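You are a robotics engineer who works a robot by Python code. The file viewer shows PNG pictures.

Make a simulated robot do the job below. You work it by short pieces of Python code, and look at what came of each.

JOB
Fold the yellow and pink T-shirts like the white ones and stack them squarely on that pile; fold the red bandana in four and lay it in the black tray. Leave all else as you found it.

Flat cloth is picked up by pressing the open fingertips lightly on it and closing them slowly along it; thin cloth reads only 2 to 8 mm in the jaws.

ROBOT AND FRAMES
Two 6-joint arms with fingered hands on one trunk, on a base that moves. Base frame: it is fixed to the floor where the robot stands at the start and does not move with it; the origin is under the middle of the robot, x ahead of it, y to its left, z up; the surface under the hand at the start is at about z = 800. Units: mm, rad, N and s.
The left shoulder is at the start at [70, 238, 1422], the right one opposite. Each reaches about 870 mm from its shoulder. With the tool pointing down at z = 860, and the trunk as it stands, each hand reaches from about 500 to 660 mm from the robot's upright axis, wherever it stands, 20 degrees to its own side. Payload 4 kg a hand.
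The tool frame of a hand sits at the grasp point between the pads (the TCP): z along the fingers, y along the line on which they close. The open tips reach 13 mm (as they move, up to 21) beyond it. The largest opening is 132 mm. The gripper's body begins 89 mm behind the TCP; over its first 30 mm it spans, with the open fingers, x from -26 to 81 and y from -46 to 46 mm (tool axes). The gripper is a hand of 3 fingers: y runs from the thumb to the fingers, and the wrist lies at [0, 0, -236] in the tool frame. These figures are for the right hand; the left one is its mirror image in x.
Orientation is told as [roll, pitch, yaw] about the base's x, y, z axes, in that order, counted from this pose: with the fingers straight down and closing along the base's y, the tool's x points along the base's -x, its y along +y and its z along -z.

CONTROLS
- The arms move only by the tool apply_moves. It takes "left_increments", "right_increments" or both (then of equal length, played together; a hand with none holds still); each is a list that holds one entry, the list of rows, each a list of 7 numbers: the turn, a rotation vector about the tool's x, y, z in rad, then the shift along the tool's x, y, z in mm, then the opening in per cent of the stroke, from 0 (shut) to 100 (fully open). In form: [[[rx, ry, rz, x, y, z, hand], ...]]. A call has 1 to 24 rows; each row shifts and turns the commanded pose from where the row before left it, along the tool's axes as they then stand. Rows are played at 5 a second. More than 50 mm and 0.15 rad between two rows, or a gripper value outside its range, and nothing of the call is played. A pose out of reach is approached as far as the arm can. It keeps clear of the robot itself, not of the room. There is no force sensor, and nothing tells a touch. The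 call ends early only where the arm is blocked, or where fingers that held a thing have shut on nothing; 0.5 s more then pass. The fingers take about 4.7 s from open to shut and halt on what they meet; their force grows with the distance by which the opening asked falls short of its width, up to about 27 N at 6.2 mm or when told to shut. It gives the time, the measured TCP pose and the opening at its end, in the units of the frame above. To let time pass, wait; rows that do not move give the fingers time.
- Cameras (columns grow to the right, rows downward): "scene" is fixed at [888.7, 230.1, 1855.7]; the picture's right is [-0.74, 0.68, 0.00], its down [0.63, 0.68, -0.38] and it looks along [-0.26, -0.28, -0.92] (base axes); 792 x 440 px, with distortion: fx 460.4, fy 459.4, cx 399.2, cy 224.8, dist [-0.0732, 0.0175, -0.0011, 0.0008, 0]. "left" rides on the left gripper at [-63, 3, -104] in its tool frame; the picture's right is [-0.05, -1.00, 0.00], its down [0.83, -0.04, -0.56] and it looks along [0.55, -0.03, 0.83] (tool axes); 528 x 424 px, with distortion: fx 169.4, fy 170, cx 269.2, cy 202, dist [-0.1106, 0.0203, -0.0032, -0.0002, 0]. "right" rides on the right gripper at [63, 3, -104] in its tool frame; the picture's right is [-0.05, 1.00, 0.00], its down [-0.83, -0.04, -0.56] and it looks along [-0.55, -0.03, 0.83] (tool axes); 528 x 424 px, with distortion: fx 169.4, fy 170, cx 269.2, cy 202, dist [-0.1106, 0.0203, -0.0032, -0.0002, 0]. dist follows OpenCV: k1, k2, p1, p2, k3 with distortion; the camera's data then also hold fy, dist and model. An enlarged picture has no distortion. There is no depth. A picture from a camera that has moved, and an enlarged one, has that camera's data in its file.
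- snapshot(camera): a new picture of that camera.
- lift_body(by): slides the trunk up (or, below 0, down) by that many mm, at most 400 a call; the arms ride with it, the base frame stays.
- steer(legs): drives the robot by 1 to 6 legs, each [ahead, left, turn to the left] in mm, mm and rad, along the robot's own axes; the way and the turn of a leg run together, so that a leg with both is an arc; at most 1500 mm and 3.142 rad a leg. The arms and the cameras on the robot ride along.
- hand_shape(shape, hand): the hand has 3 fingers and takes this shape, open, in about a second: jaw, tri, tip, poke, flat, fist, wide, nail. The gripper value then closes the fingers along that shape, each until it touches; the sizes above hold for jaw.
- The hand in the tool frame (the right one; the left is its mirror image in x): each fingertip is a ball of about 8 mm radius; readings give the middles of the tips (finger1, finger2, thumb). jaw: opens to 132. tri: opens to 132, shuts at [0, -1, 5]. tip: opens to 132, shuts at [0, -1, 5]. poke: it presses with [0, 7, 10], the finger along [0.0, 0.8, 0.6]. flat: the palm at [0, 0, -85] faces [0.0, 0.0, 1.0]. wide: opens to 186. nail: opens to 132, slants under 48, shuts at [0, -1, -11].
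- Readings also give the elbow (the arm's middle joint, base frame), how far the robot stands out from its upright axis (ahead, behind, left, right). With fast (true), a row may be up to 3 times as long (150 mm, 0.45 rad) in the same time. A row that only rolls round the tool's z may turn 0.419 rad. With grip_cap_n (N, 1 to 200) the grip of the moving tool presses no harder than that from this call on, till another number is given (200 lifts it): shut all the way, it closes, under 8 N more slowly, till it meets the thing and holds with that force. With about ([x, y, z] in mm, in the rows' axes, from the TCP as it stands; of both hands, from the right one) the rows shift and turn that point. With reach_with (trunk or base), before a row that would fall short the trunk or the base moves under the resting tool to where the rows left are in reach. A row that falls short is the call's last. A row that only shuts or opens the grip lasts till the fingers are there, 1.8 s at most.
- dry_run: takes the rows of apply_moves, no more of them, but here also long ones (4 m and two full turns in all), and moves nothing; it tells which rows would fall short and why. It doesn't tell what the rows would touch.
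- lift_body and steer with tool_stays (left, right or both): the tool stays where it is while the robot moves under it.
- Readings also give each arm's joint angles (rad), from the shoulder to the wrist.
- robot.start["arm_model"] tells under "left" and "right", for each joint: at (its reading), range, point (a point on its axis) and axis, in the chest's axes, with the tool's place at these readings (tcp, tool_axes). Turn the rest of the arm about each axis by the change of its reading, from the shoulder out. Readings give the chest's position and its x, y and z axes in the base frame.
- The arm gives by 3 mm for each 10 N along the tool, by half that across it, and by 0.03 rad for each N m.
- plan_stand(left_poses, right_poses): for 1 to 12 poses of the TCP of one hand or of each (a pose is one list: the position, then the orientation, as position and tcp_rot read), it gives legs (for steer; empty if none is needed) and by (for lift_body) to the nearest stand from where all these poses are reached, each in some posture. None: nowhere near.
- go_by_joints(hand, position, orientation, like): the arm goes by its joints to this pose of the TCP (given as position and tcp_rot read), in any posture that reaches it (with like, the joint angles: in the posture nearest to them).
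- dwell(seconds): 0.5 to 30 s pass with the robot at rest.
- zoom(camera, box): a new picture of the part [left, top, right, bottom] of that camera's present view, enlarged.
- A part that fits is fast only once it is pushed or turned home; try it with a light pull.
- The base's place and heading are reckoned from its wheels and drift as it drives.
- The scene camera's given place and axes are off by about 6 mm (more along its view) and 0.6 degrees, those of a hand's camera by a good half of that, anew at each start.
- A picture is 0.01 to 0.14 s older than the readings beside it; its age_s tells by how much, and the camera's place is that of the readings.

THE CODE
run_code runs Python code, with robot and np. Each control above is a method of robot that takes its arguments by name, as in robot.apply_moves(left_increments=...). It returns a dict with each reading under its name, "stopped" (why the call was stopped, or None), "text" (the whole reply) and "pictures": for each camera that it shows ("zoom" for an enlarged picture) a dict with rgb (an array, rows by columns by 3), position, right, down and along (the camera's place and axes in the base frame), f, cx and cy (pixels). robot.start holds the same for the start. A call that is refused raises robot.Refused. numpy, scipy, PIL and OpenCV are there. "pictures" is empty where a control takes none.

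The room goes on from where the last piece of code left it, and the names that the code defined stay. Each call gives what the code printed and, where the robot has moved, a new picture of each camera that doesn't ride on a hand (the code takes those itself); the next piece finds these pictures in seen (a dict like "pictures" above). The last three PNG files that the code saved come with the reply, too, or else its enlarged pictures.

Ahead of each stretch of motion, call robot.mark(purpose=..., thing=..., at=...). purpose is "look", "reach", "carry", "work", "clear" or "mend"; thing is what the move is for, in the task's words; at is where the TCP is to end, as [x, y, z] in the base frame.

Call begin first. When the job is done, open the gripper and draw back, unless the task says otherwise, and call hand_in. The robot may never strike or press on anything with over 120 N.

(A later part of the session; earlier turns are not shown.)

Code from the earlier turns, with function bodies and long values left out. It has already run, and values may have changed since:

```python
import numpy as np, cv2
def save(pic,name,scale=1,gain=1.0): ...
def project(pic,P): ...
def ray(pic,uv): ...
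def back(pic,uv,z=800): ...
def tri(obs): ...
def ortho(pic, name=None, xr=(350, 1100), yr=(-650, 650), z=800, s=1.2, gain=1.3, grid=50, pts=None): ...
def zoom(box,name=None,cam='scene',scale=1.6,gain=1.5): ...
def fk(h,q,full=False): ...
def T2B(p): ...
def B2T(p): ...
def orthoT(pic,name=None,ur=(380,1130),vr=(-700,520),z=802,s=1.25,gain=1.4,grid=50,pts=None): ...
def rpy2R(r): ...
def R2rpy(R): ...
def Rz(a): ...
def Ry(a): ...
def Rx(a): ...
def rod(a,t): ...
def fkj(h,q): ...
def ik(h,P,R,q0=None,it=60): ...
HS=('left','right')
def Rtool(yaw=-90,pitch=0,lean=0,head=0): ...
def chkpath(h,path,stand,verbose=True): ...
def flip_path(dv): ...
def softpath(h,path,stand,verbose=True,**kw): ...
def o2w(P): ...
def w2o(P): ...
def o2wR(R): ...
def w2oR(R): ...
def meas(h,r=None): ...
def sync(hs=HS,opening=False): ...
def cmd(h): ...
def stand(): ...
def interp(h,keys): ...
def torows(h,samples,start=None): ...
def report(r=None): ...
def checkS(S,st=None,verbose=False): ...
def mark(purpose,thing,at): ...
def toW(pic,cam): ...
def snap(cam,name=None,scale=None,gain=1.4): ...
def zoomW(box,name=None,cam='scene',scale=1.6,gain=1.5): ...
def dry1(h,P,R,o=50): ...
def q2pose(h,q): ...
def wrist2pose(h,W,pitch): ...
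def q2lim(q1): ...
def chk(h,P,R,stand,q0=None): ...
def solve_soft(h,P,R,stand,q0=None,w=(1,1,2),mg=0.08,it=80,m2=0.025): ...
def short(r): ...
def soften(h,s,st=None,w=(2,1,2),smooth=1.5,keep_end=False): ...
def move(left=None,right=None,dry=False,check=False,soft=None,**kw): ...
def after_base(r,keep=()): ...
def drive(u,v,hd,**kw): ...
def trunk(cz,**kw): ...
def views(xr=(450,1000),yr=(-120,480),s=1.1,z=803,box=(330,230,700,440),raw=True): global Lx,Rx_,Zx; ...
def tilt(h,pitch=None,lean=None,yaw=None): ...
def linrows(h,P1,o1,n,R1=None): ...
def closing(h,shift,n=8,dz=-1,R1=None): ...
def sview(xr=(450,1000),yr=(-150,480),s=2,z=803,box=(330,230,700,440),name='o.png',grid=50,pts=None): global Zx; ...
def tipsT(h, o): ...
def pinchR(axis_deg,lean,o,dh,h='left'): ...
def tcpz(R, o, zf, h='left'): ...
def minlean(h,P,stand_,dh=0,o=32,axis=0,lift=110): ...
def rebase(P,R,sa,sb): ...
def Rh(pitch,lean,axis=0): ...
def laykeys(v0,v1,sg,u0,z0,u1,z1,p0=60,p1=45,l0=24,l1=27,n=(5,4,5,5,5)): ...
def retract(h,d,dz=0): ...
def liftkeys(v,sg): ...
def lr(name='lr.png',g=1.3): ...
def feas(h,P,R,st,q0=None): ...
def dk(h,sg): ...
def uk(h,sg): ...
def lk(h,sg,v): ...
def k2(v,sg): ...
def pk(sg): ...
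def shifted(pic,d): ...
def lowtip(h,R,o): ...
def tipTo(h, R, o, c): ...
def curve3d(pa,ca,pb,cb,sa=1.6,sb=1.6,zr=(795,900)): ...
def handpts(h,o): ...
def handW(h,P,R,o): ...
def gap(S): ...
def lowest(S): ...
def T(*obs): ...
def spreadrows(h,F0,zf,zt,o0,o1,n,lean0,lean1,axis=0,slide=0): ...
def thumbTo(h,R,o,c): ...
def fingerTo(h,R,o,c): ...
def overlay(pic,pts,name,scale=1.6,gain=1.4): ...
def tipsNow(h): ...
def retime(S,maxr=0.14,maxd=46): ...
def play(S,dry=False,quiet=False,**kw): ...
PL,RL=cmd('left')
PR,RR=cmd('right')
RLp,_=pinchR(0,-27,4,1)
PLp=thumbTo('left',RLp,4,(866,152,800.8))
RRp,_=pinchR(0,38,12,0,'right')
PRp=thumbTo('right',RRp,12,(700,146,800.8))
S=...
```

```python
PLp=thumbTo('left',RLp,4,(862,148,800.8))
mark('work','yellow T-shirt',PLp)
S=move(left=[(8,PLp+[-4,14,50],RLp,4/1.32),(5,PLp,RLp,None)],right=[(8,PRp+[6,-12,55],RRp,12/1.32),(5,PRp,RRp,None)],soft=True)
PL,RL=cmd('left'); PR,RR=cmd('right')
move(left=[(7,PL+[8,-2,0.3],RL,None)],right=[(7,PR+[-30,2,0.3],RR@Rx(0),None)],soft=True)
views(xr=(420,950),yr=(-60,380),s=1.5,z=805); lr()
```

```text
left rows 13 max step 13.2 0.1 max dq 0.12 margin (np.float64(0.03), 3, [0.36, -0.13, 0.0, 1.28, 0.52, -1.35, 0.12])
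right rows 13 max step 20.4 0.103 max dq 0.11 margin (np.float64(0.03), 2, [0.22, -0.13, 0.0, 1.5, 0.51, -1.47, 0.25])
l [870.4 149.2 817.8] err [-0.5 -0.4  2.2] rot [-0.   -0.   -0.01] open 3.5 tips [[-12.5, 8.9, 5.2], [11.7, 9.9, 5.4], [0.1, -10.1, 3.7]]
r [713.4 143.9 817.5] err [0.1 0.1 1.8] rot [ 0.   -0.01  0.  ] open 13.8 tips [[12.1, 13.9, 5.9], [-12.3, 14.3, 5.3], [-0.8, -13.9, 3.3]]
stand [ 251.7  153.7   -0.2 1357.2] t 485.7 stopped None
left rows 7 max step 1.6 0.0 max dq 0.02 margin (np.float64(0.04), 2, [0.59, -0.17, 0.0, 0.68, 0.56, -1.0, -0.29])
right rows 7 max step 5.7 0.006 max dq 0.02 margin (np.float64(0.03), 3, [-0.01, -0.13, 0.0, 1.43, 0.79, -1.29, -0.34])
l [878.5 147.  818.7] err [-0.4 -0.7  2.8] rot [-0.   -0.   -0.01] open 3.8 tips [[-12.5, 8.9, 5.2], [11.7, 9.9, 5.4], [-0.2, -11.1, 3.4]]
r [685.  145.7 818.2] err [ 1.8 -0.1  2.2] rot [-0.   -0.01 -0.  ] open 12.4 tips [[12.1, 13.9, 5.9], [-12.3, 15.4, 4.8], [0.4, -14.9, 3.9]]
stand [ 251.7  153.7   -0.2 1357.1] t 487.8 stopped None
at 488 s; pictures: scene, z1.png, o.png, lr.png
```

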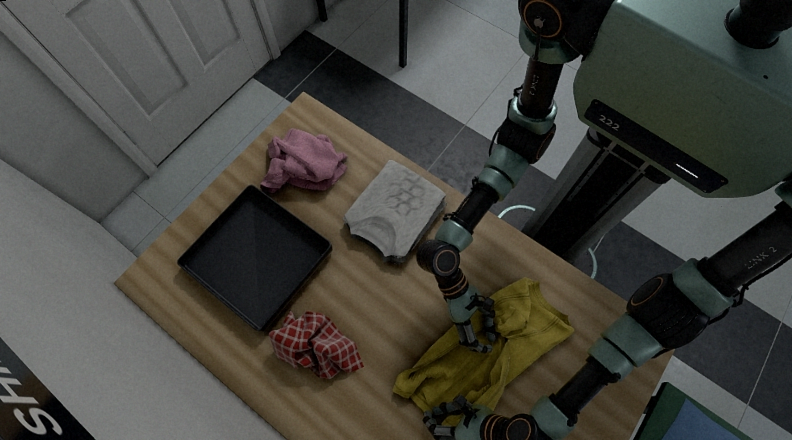

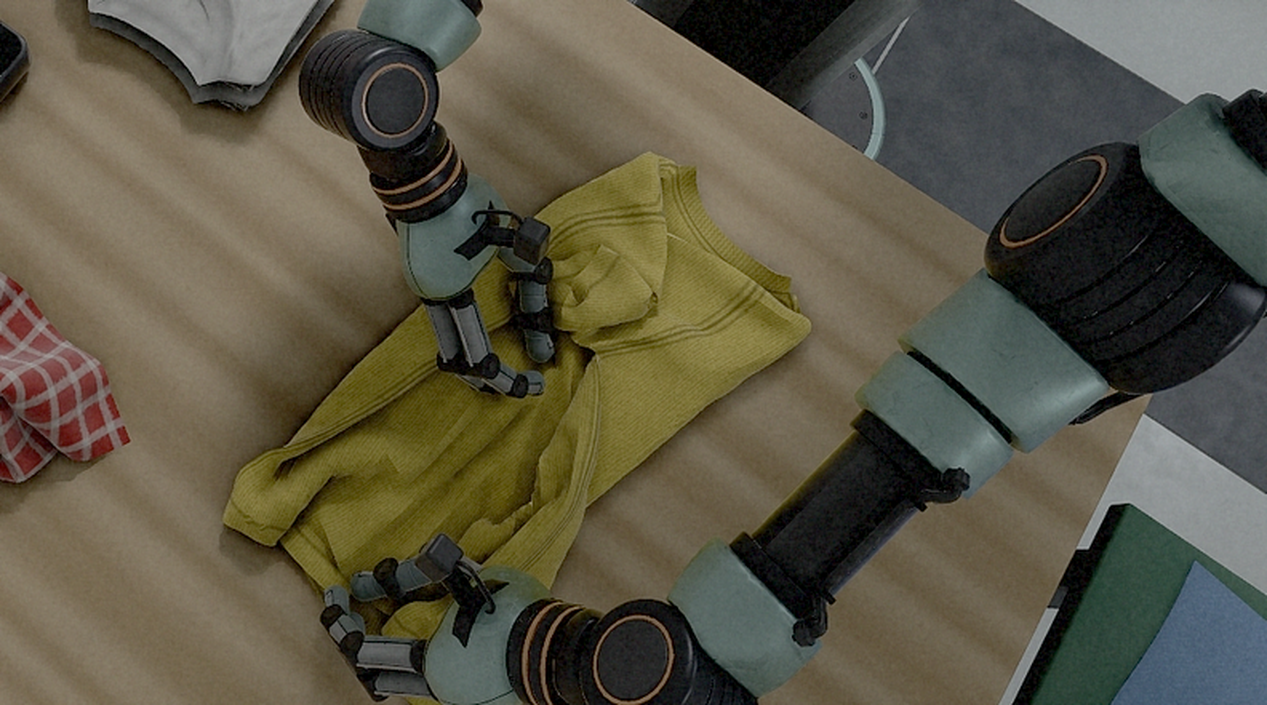

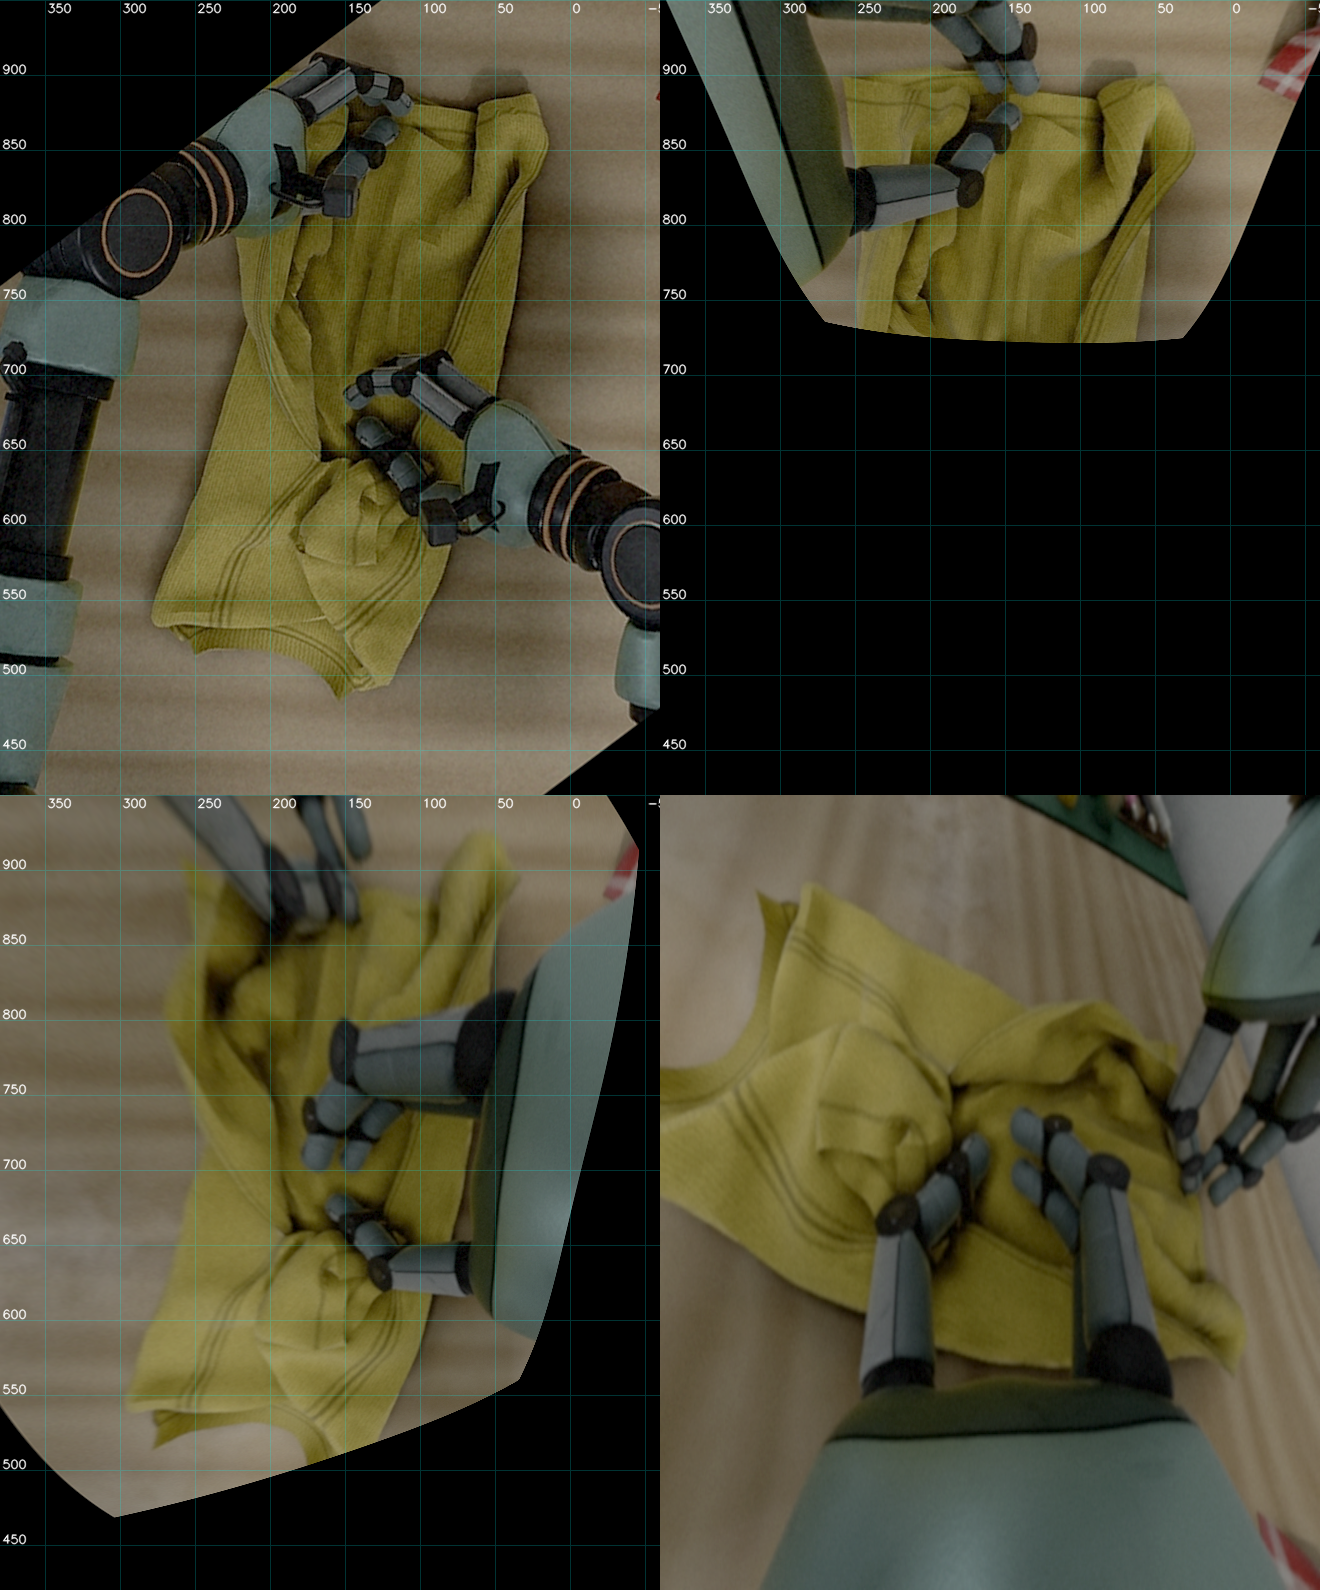

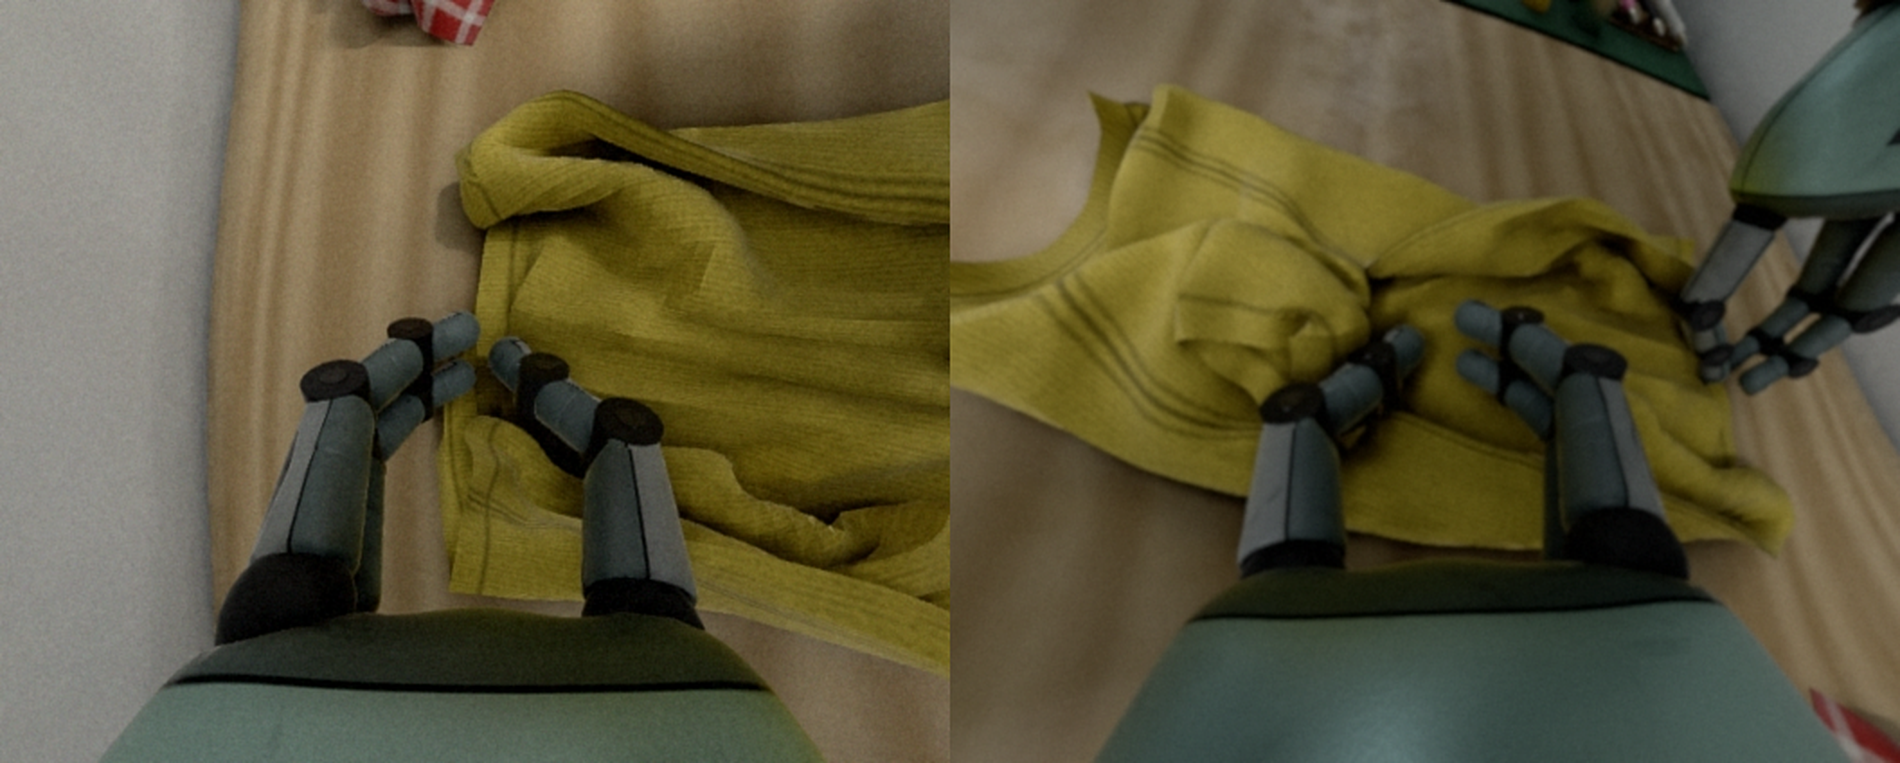

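```python
PL,RL=cmd('left'); PR,RR=cmd('right')
mark('reach','yellow T-shirt hem flaps',(850,210,880))
S=move(left=[(3,PL+[-2,4,36],None,8),(11,(850,218,885),Rh(-15,-22,55),30)],right=[(3,PR+[4,-4,42],None,12),(11,(850,68,890),Rh(-10,22,-55),30)],soft=True,check=True)
print(gap(S),lowest(S)); play(S)
views(xr=(650,950),yr=(-20,300),s=2.1,z=815); ZL=zoomW((150,70,430,280),'zl.png','left'); ZR=zoomW((100,70,380,280),'zr.png','right')
```

```text
left rows 14 max step 15.1 0.156 max dq 0.17 margin (np.float64(0.03), 1, [0.57, -0.17, 0.0, 0.8, 0.55, -1.09, -0.25])
right rows 14 max step 22.6 0.15 max dq 0.17 margin (np.float64(0.02), 11, [0.34, -0.14, 0.0, 1.39, 0.34, -1.44, 0.89])
[106, 104, 103, 99, 89, 76, 68, 64, 69, 76, 77, 80, 82, 82] {'left': [811, 825, 836, 841, 846, 850, 853, 855, 856, 857, 858, 859, 860, 861], 'right': [812, 830, 842, 848, 852, 855, 858, 860, 861, 863, 864, 865, 866, 867]}
l [849.9 217.8 885.7] err [-0.1 -0.2  0.7] rot [ 0. -0.  0.] open 38.1 tips [[-11.6, 26.5, 5.6], [12.0, 28.9, 5.2], [0.5, -28.5, 5.4]]
r [850.3  68.4 890.3] err [0.3 0.4 0.3] rot [-0. -0. -0.] open 38.9 tips [[12.7, 27.9, 4.2], [-11.3, 28.7, 4.7], [0.4, -28.9, 3.9]]
stand [ 251.7  153.7   -0.2 1357.1] t 491.6 stopped None
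at 492 s; pictures: scene, o.png, zl.png, zr.png
```

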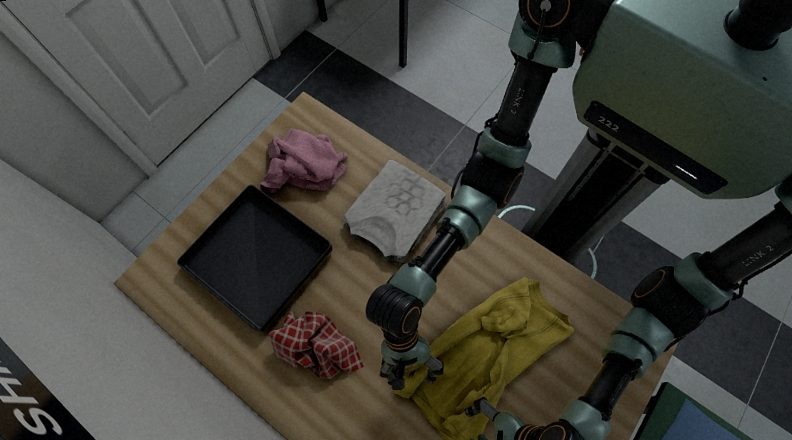

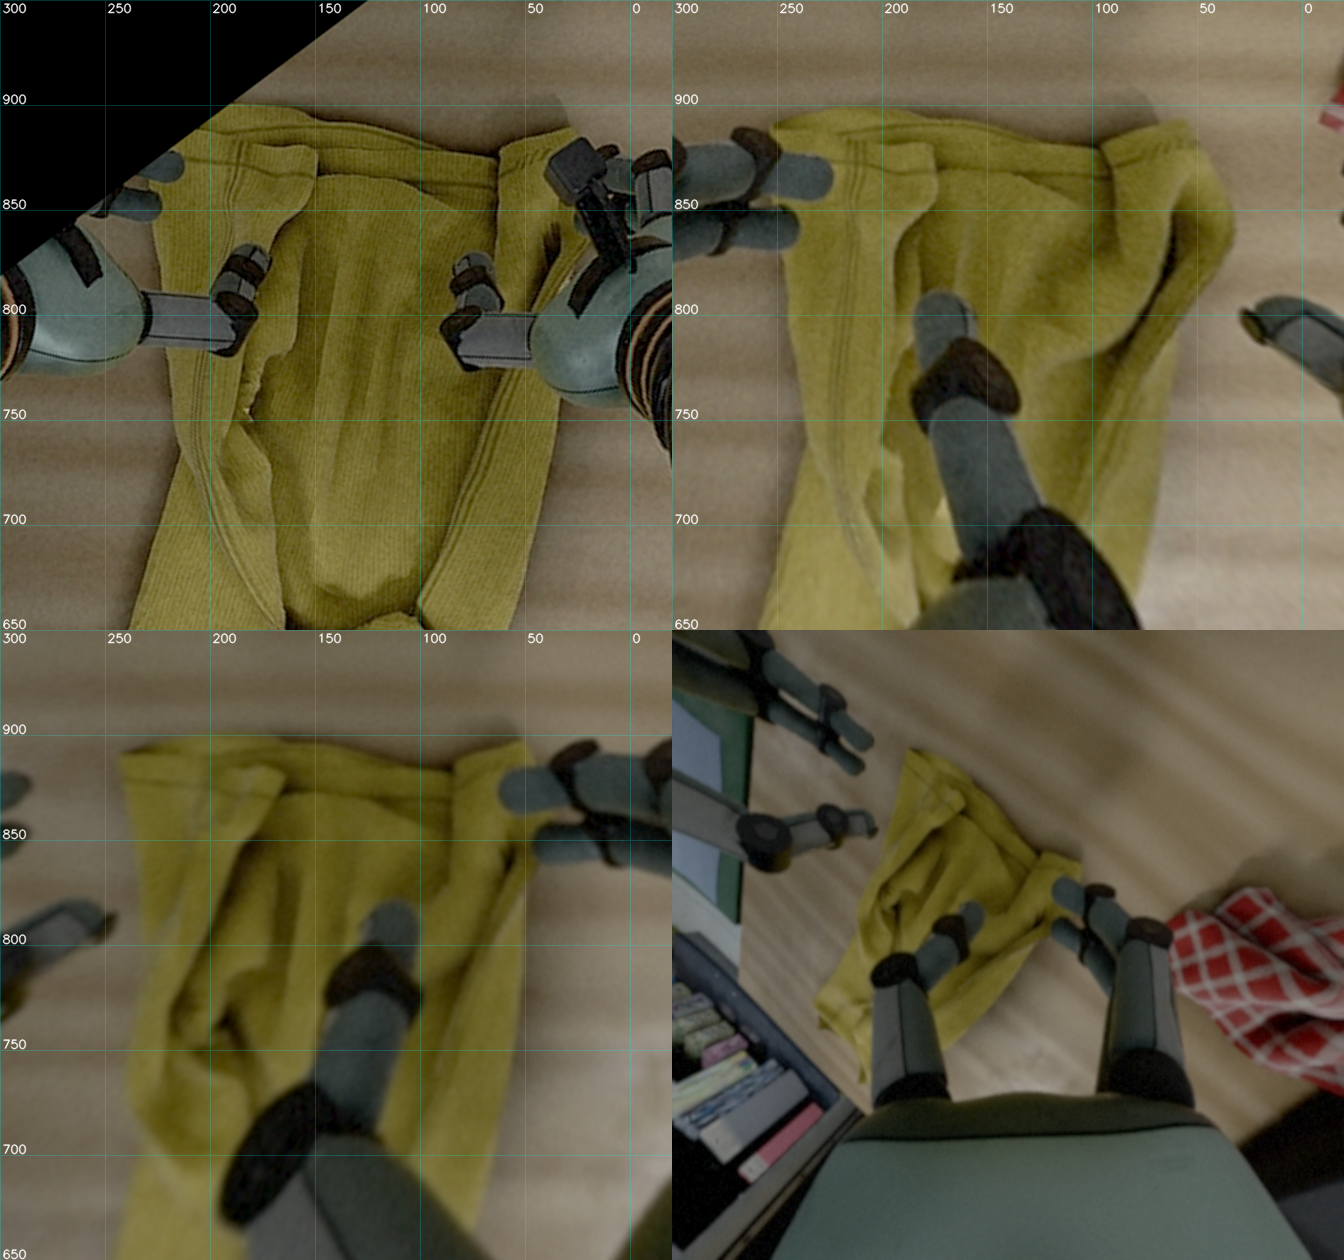

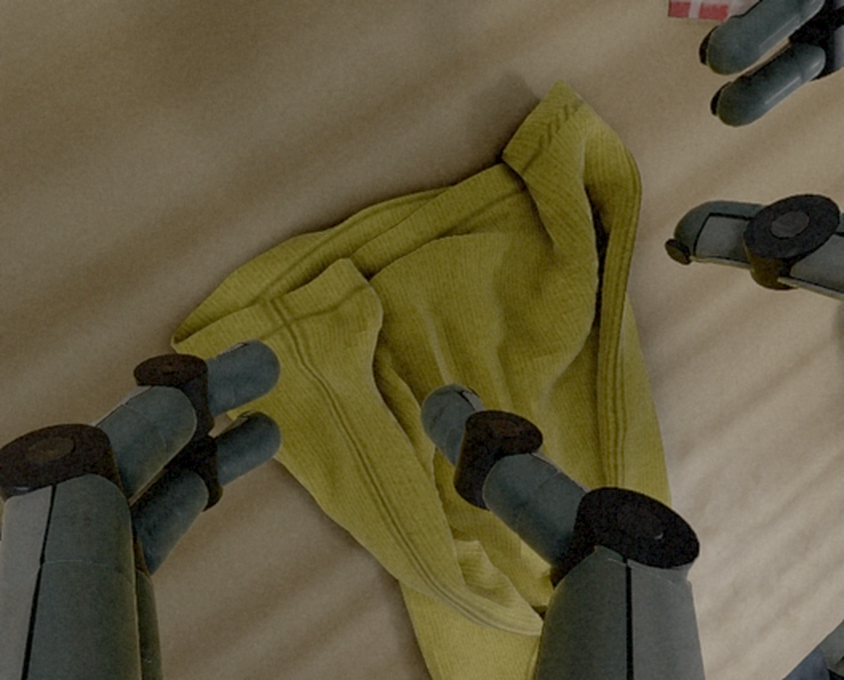

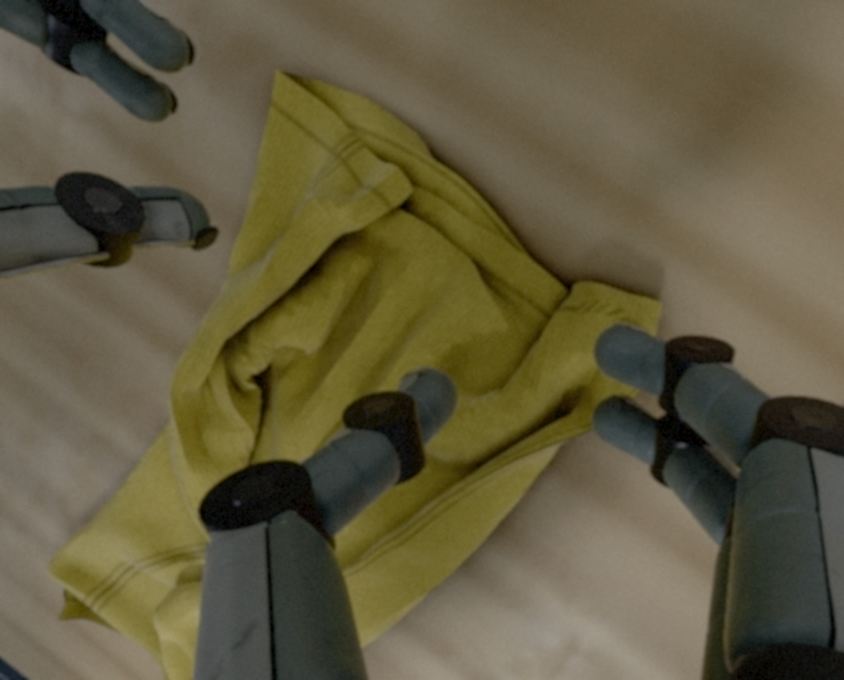

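```python
mark('reach','yellow T-shirt shoulders',(583,252,830))
drive(-72,160,0)
views(xr=(350,950),yr=(-30,380),s=1.3,z=805); lr()
```

```text
l [520.4 226.  883.8] err [0. 0. 0.] rot [0. 0. 0.] open 38.1 tips [[-11.6, 26.5, 5.6], [12.0, 28.9, 5.2], [0.5, -28.5, 5.4]]
r [521.7  75.9 888.3] err [0. 0. 0.] rot [0. 0. 0.] open 38.9 tips [[12.7, 27.9, 4.2], [-11.3, 28.7, 4.7], [0.4, -28.9, 3.9]]
stand [ -82.1  157.2    0.2 1357. ] t 493.9 stopped None
at 494 s; pictures: scene, z1.png, o.png, lr.png
```

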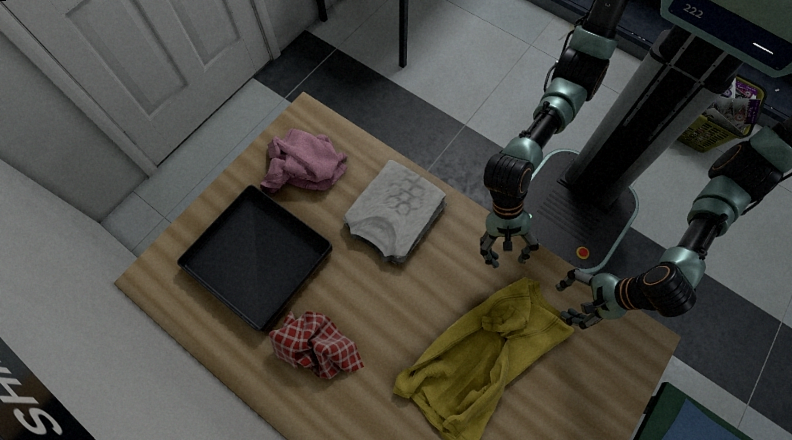

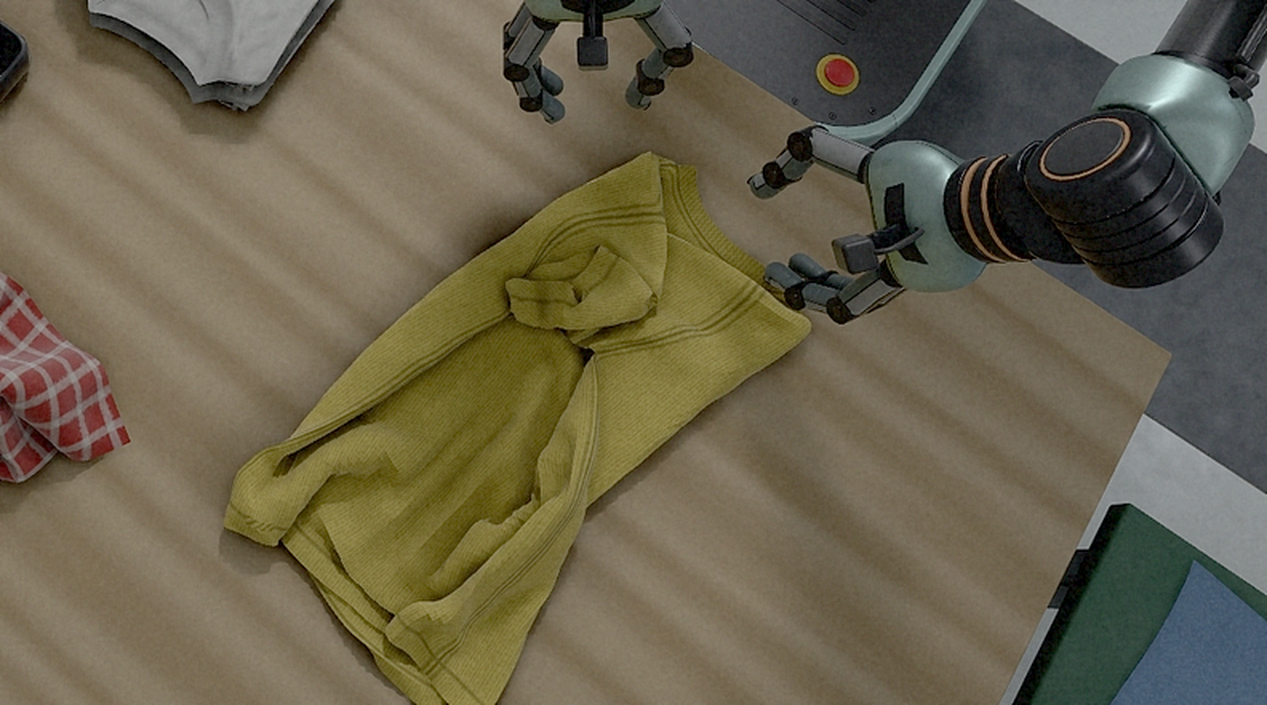

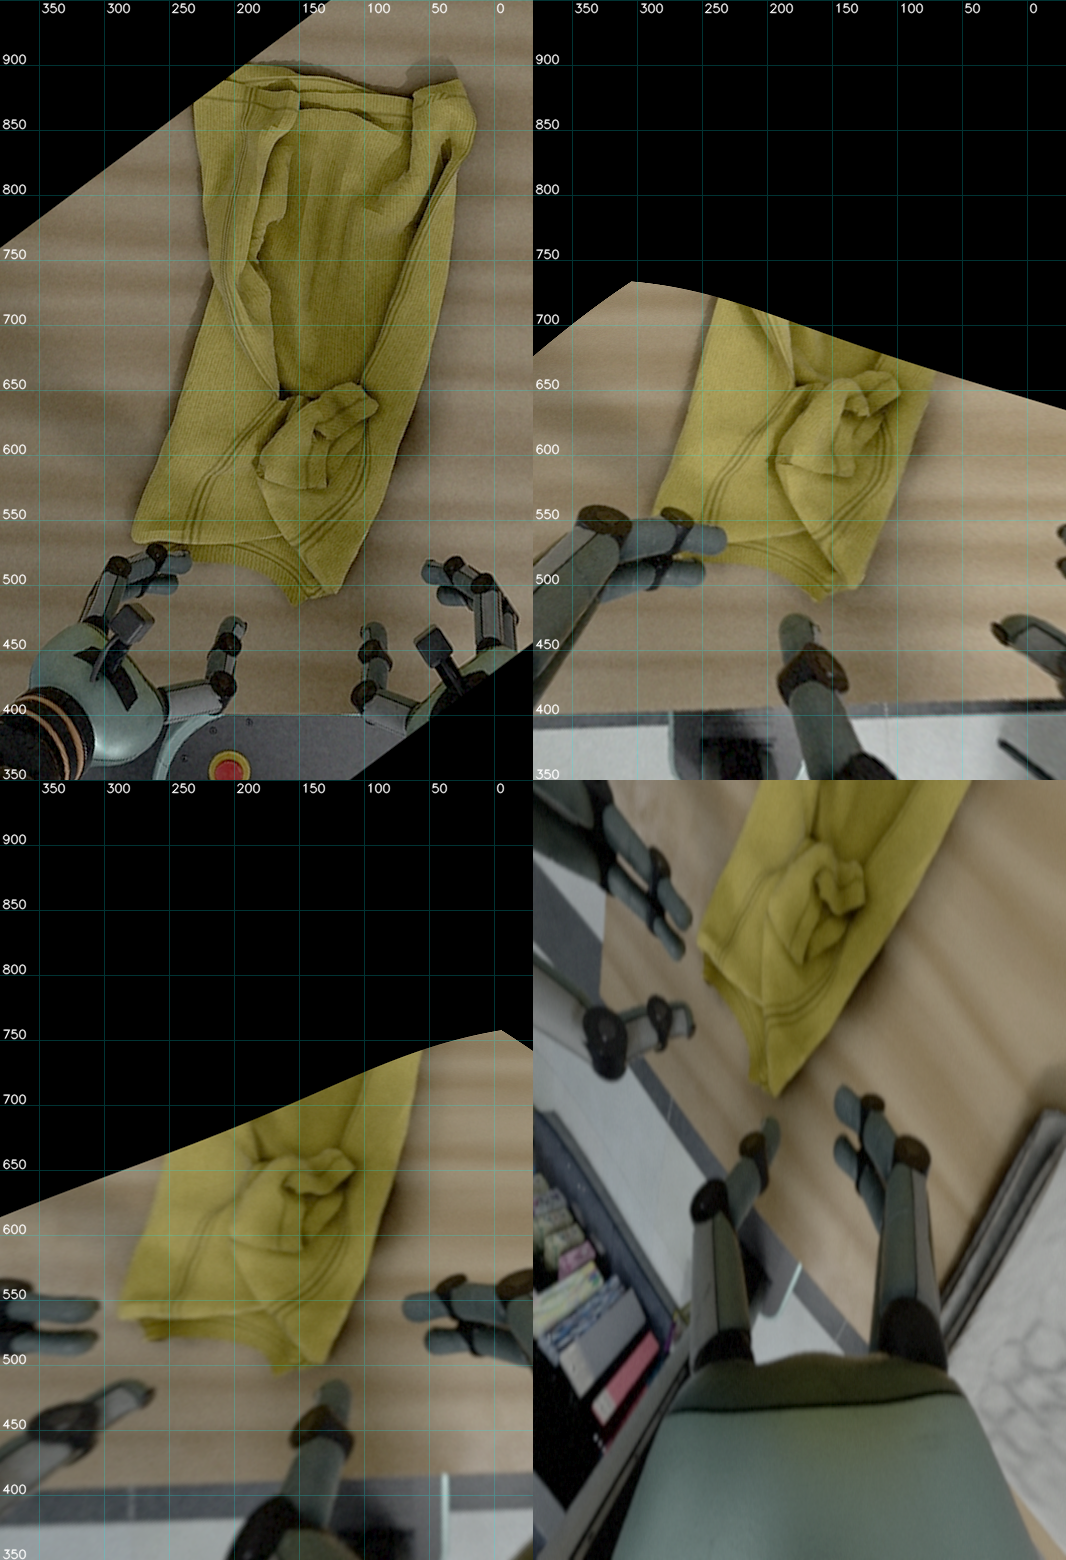

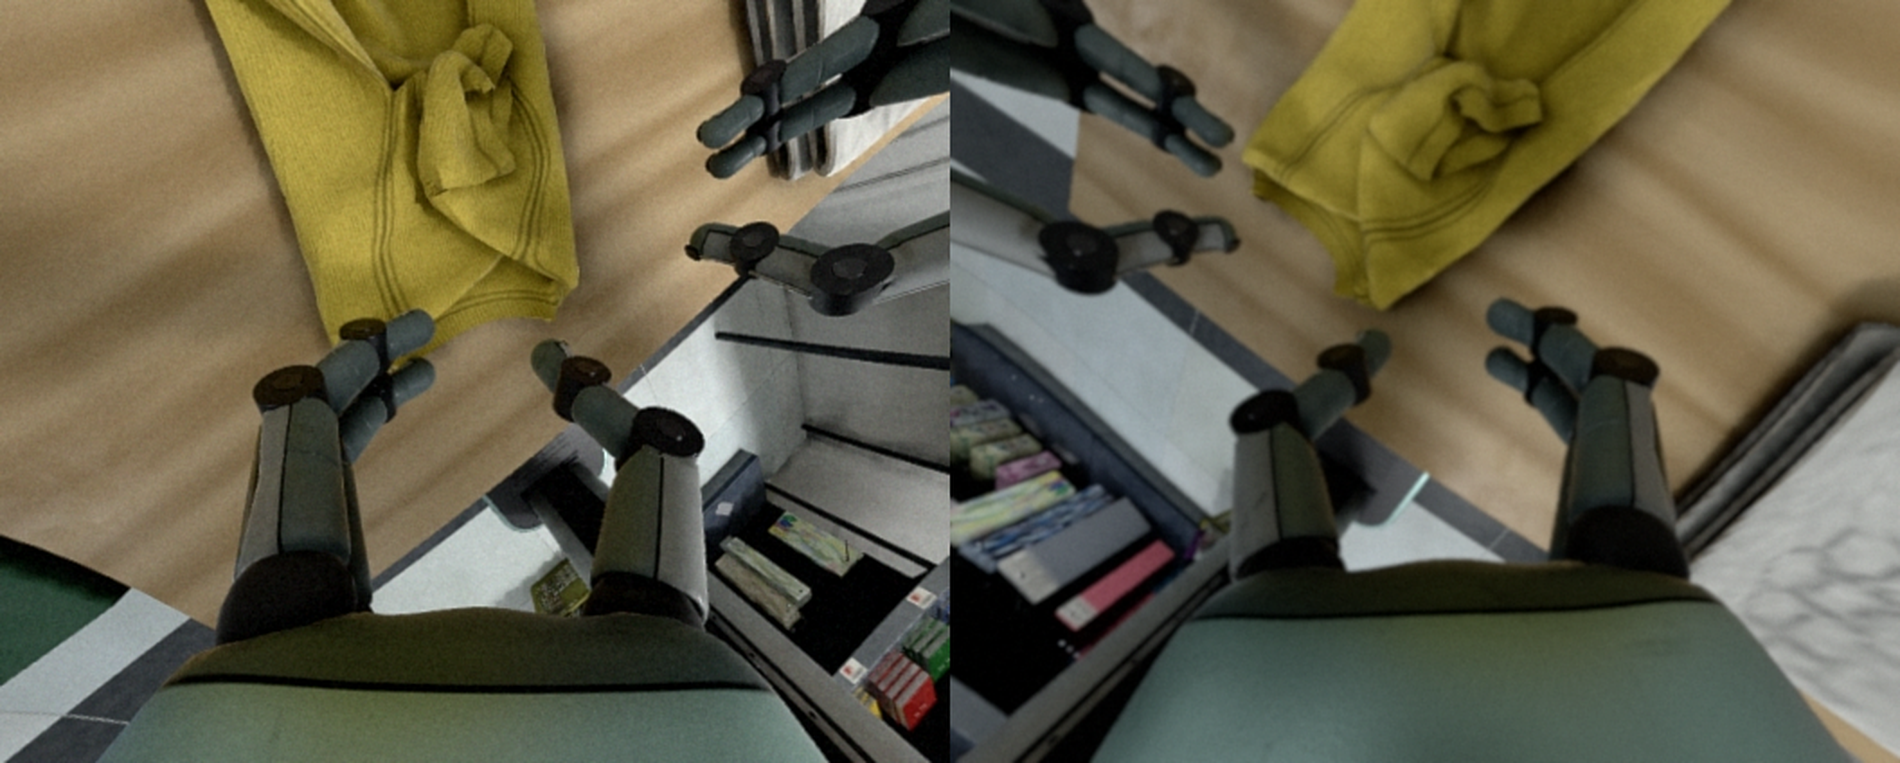

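```python
report()
```

```text
l [520.4 226.  883.8] err [0. 0. 0.] rot [0. 0. 0.] open 38.1 tips [[-11.6, 26.5, 5.6], [12.0, 28.9, 5.2], [0.5, -28.5, 5.4]]
r [521.7  75.9 888.3] err [0. 0. 0.] rot [0. 0. 0.] open 38.9 tips [[12.7, 27.9, 4.2], [-11.3, 28.7, 4.7], [0.4, -28.9, 3.9]]
stand [ -82.1  157.2    0.2 1357. ] t 493.9 stopped None
at 494 s; pictures: none, as the robot has not moved
```

```python
views(xr=(380,960),yr=(-100,420),s=1.2,z=806,box=(330,200,720,440))
Sc=snap('scene','s.png',2)
```

```text
at 494 s; pictures: z1.png, o.png, s.png
```

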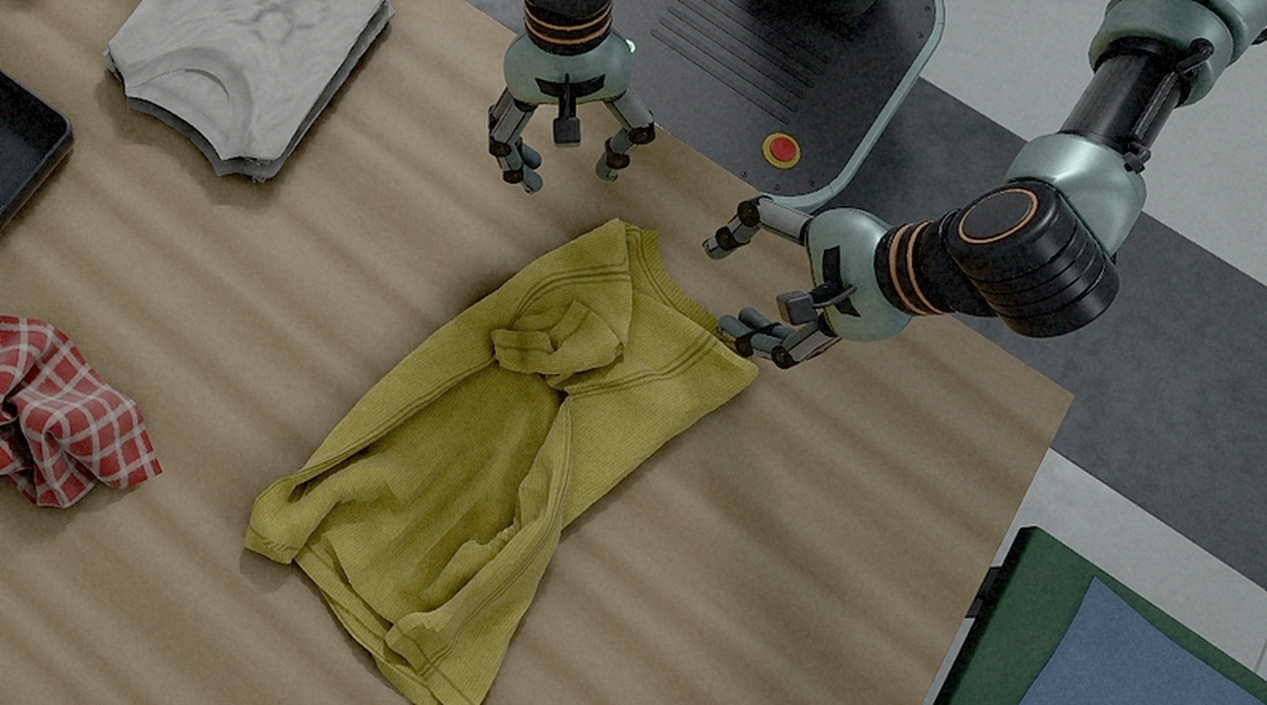

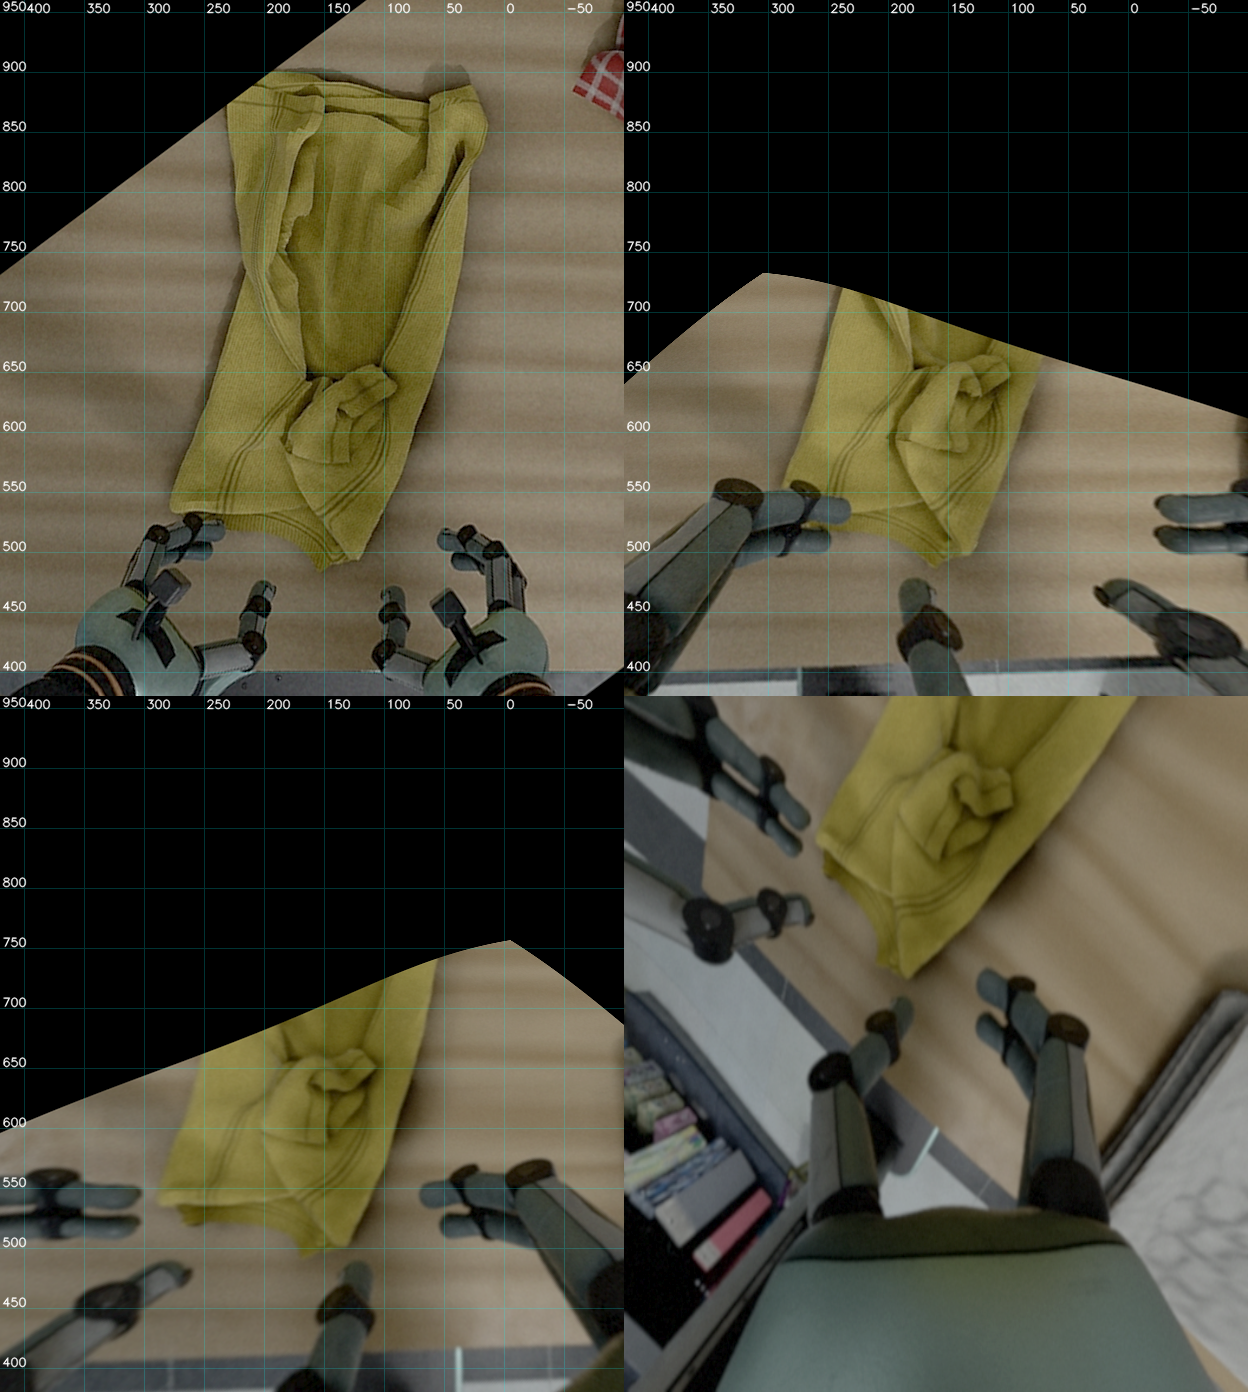

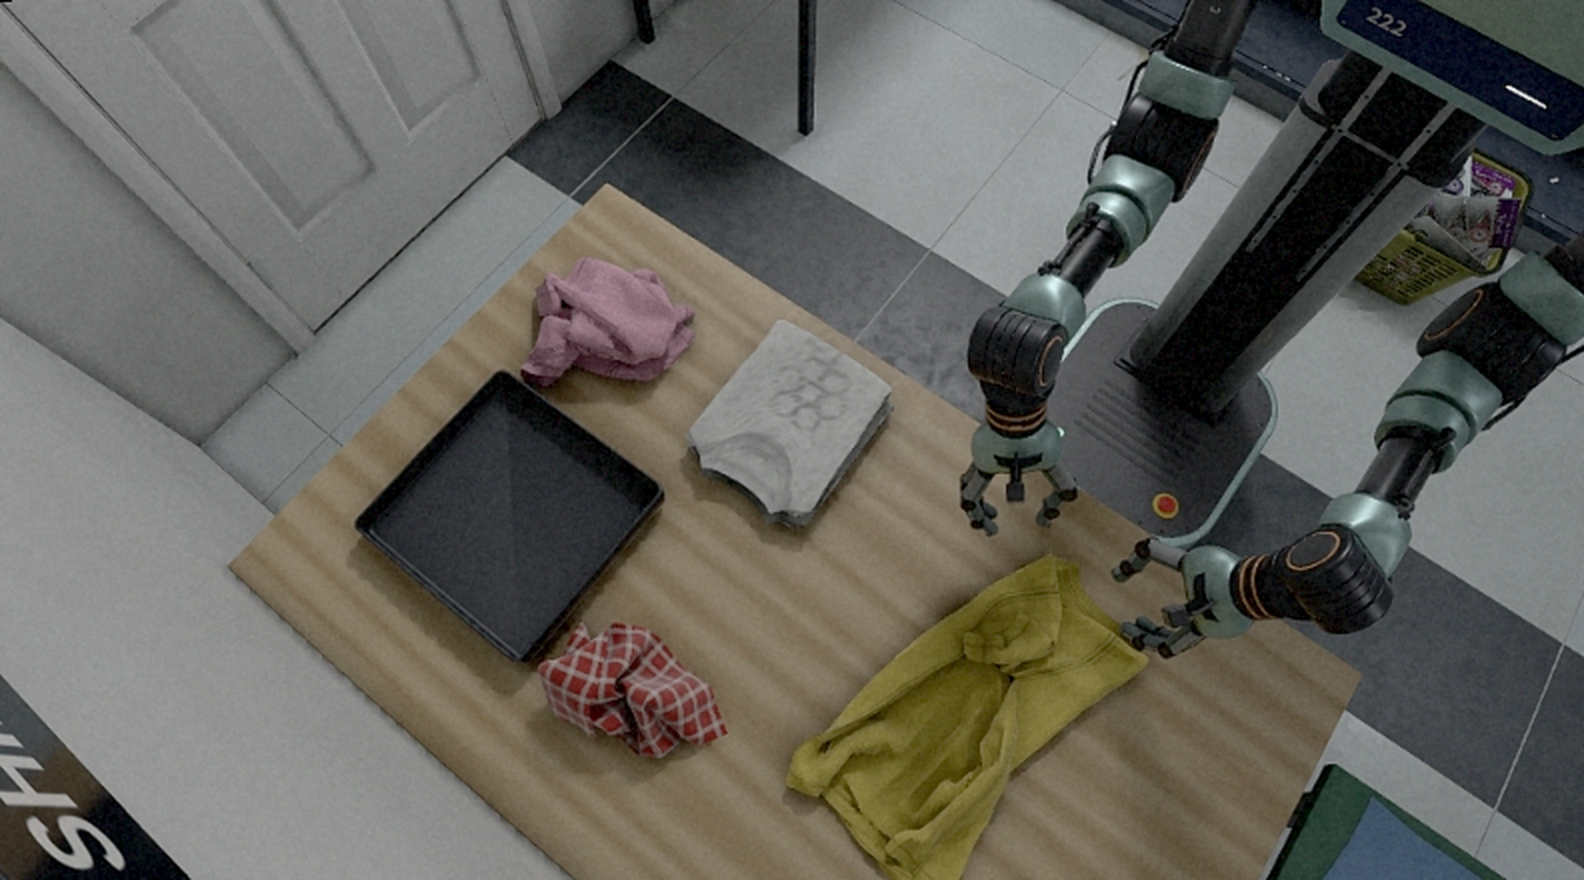

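```python
o=12
RL0=Rh(24,-26,-8); RR0=Rh(24,26,-18)
RL1=Rh(24,-33,0); RR1=Rh(24,33,0)
for h,R,c in (('left',RL0,(583,252,803)),('right',RR0,(547,142,804)),('left',RL1,(435,213,803)),('right',RR1,(435,97,804))):
    P=thumbTo(h,R,o,c); print(h,np.round(P),feas(h,P,R,stand()),np.round(chk(h,P,R,stand())[0],2), np.round((P+tipsT(h,o)@R.T)-[0,0,8]).tolist())
S=move(left=[(5,thumbTo('left',RL0,o,(575,250,850)),RL0,o/1.32),(4,thumbTo('left',RL0,o,(583,252,804)),RL0,None)],
       right=[(5,thumbTo('right',RR0,o,(542,135,855)),RR0,o/1.32),(4,thumbTo('right',RR0,o,(547,142,806)),RR0,None)],soft=True,check=True)
print(gap(S),lowest(S))
```

```text
left [595. 252. 820.] False [ 0.91 -0.05  0.    0.19  0.65 -0.85 -0.58] [[613.0, 258.0, 809.0], [606.0, 237.0, 818.0], [583.0, 252.0, 803.0]]
right [558. 137. 821.] False [ 0.42 -0.28  0.    0.98  0.04 -0.88  0.25] [[574.0, 145.0, 819.0], [572.0, 123.0, 810.0], [547.0, 142.0, 804.0]]
left [447. 215. 820.] True [ 0.11 -0.13  0.    1.4   0.49 -1.17 -0.25] [[465.0, 222.0, 808.0], [459.0, 202.0, 820.0], [435.0, 213.0, 803.0]]
right [447.  95. 821.] True [ 0.11 -0.12  0.    1.42  0.51 -1.18 -0.25] [[459.0, 108.0, 821.0], [465.0, 88.0, 809.0], [435.0, 97.0, 804.0]]
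left rows 9 max step 19.1 0.367 max dq 0.4 margin (np.float64(0.06), 0, [0.52, -0.14, 0.0, 1.12, 0.3, -1.43, 0.87])
right rows 9 max step 16.7 0.27 max dq 0.3 margin (np.float64(0.01), 2, [0.37, -0.15, 0.0, 1.24, 0.43, -1.17, 0.35])
[89, 94, 96, 91, 86, 84, 83, 82, 82] {'left': [860, 861, 860, 854, 849, 840, 825, 811, 803], 'right': [865, 865, 865, 860, 855, 845, 830, 815, 806]}
at 494 s; pictures: none, as the robot has not moved
```

```python
o=12
for st in [(-82,157,0,1330),(-45,157,0,1357),(-45,157,0,1330),(-25,157,0,1357)]:
    print(st)
    for h,c,ax in (('left',(583,252,803),-8),('right',(547,142,804),-18),('left',(435,213,803),0),('right',(435,97,804),0)):
        sg=-1 if h=='left' else 1
        ok=[l for l in range(14,46,2) if feas(h,thumbTo(h,Rh(27,sg*l,ax),o,c),Rh(27,sg*l,ax),st)]
        print('  ',h,c,ok[:1],ok[-1:])
    for h,c in (('left',(400,215,805)),('right',(400,95,805))):
        sg=-1 if h=='left' else 1
        for p in (45,60,70):
            ok=[l for l in range(14,56,2) if feas(h,c,Rh(p,sg*l,0),st)]
            print('  edge',h,p,ok[:1],ok[-1:],end='')
        print()
```

```text
(-82, 157, 0, 1330)
   left (583, 252, 803) [14] [34]
   right (547, 142, 804) [] []
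   left (435, 213, 803) [34] [44]
   right (435, 97, 804) [32] [44]
  edge left 45 [34] [54]  edge left 60 [34] [54]  edge left 70 [32] [54]
  edge right 45 [34] [54]  edge right 60 [34] [54]  edge right 70 [32] [54]
(-45, 157, 0, 1357)
   left (583, 252, 803) [14] [40]
   right (547, 142, 804) [] []
   left (435, 213, 803) [34] [44]
   right (435, 97, 804) [34] [44]
  edge left 45 [34] [54]  edge left 60 [34] [54]  edge left 70 [32] [54]
  edge right 45 [34] [54]  edge right 60 [32] [54]  edge right 70 [32] [54]
(-45, 157, 0, 1330)
   left (583, 252, 803) [14] [44]
   right (547, 142, 804) [] []
   left (435, 213, 803) [36] [44]
   right (435, 97, 804) [34] [44]
  edge left 45 [36] [54]  edge left 60 [34] [54]  edge left 70 [34] [54]
  edge right 45 [36] [54]  edge right 60 [34] [54]  edge right 70 [32] [54]
(-25, 157, 0, 1357)
   left (583, 252, 803) [16] [44]
   right (547, 142, 804) [] []
   left (435, 213, 803) [34] [44]
   right (435, 97, 804) [34] [44]
  edge left 45 [36] [54]  edge left 60 [34] [54]  edge left 70 [32] [54]
  edge right 45 [34] [54]  edge right 60 [34] [54]  edge right 70 [32] [54]
at 494 s; pictures: none, as the robot has not moved
```

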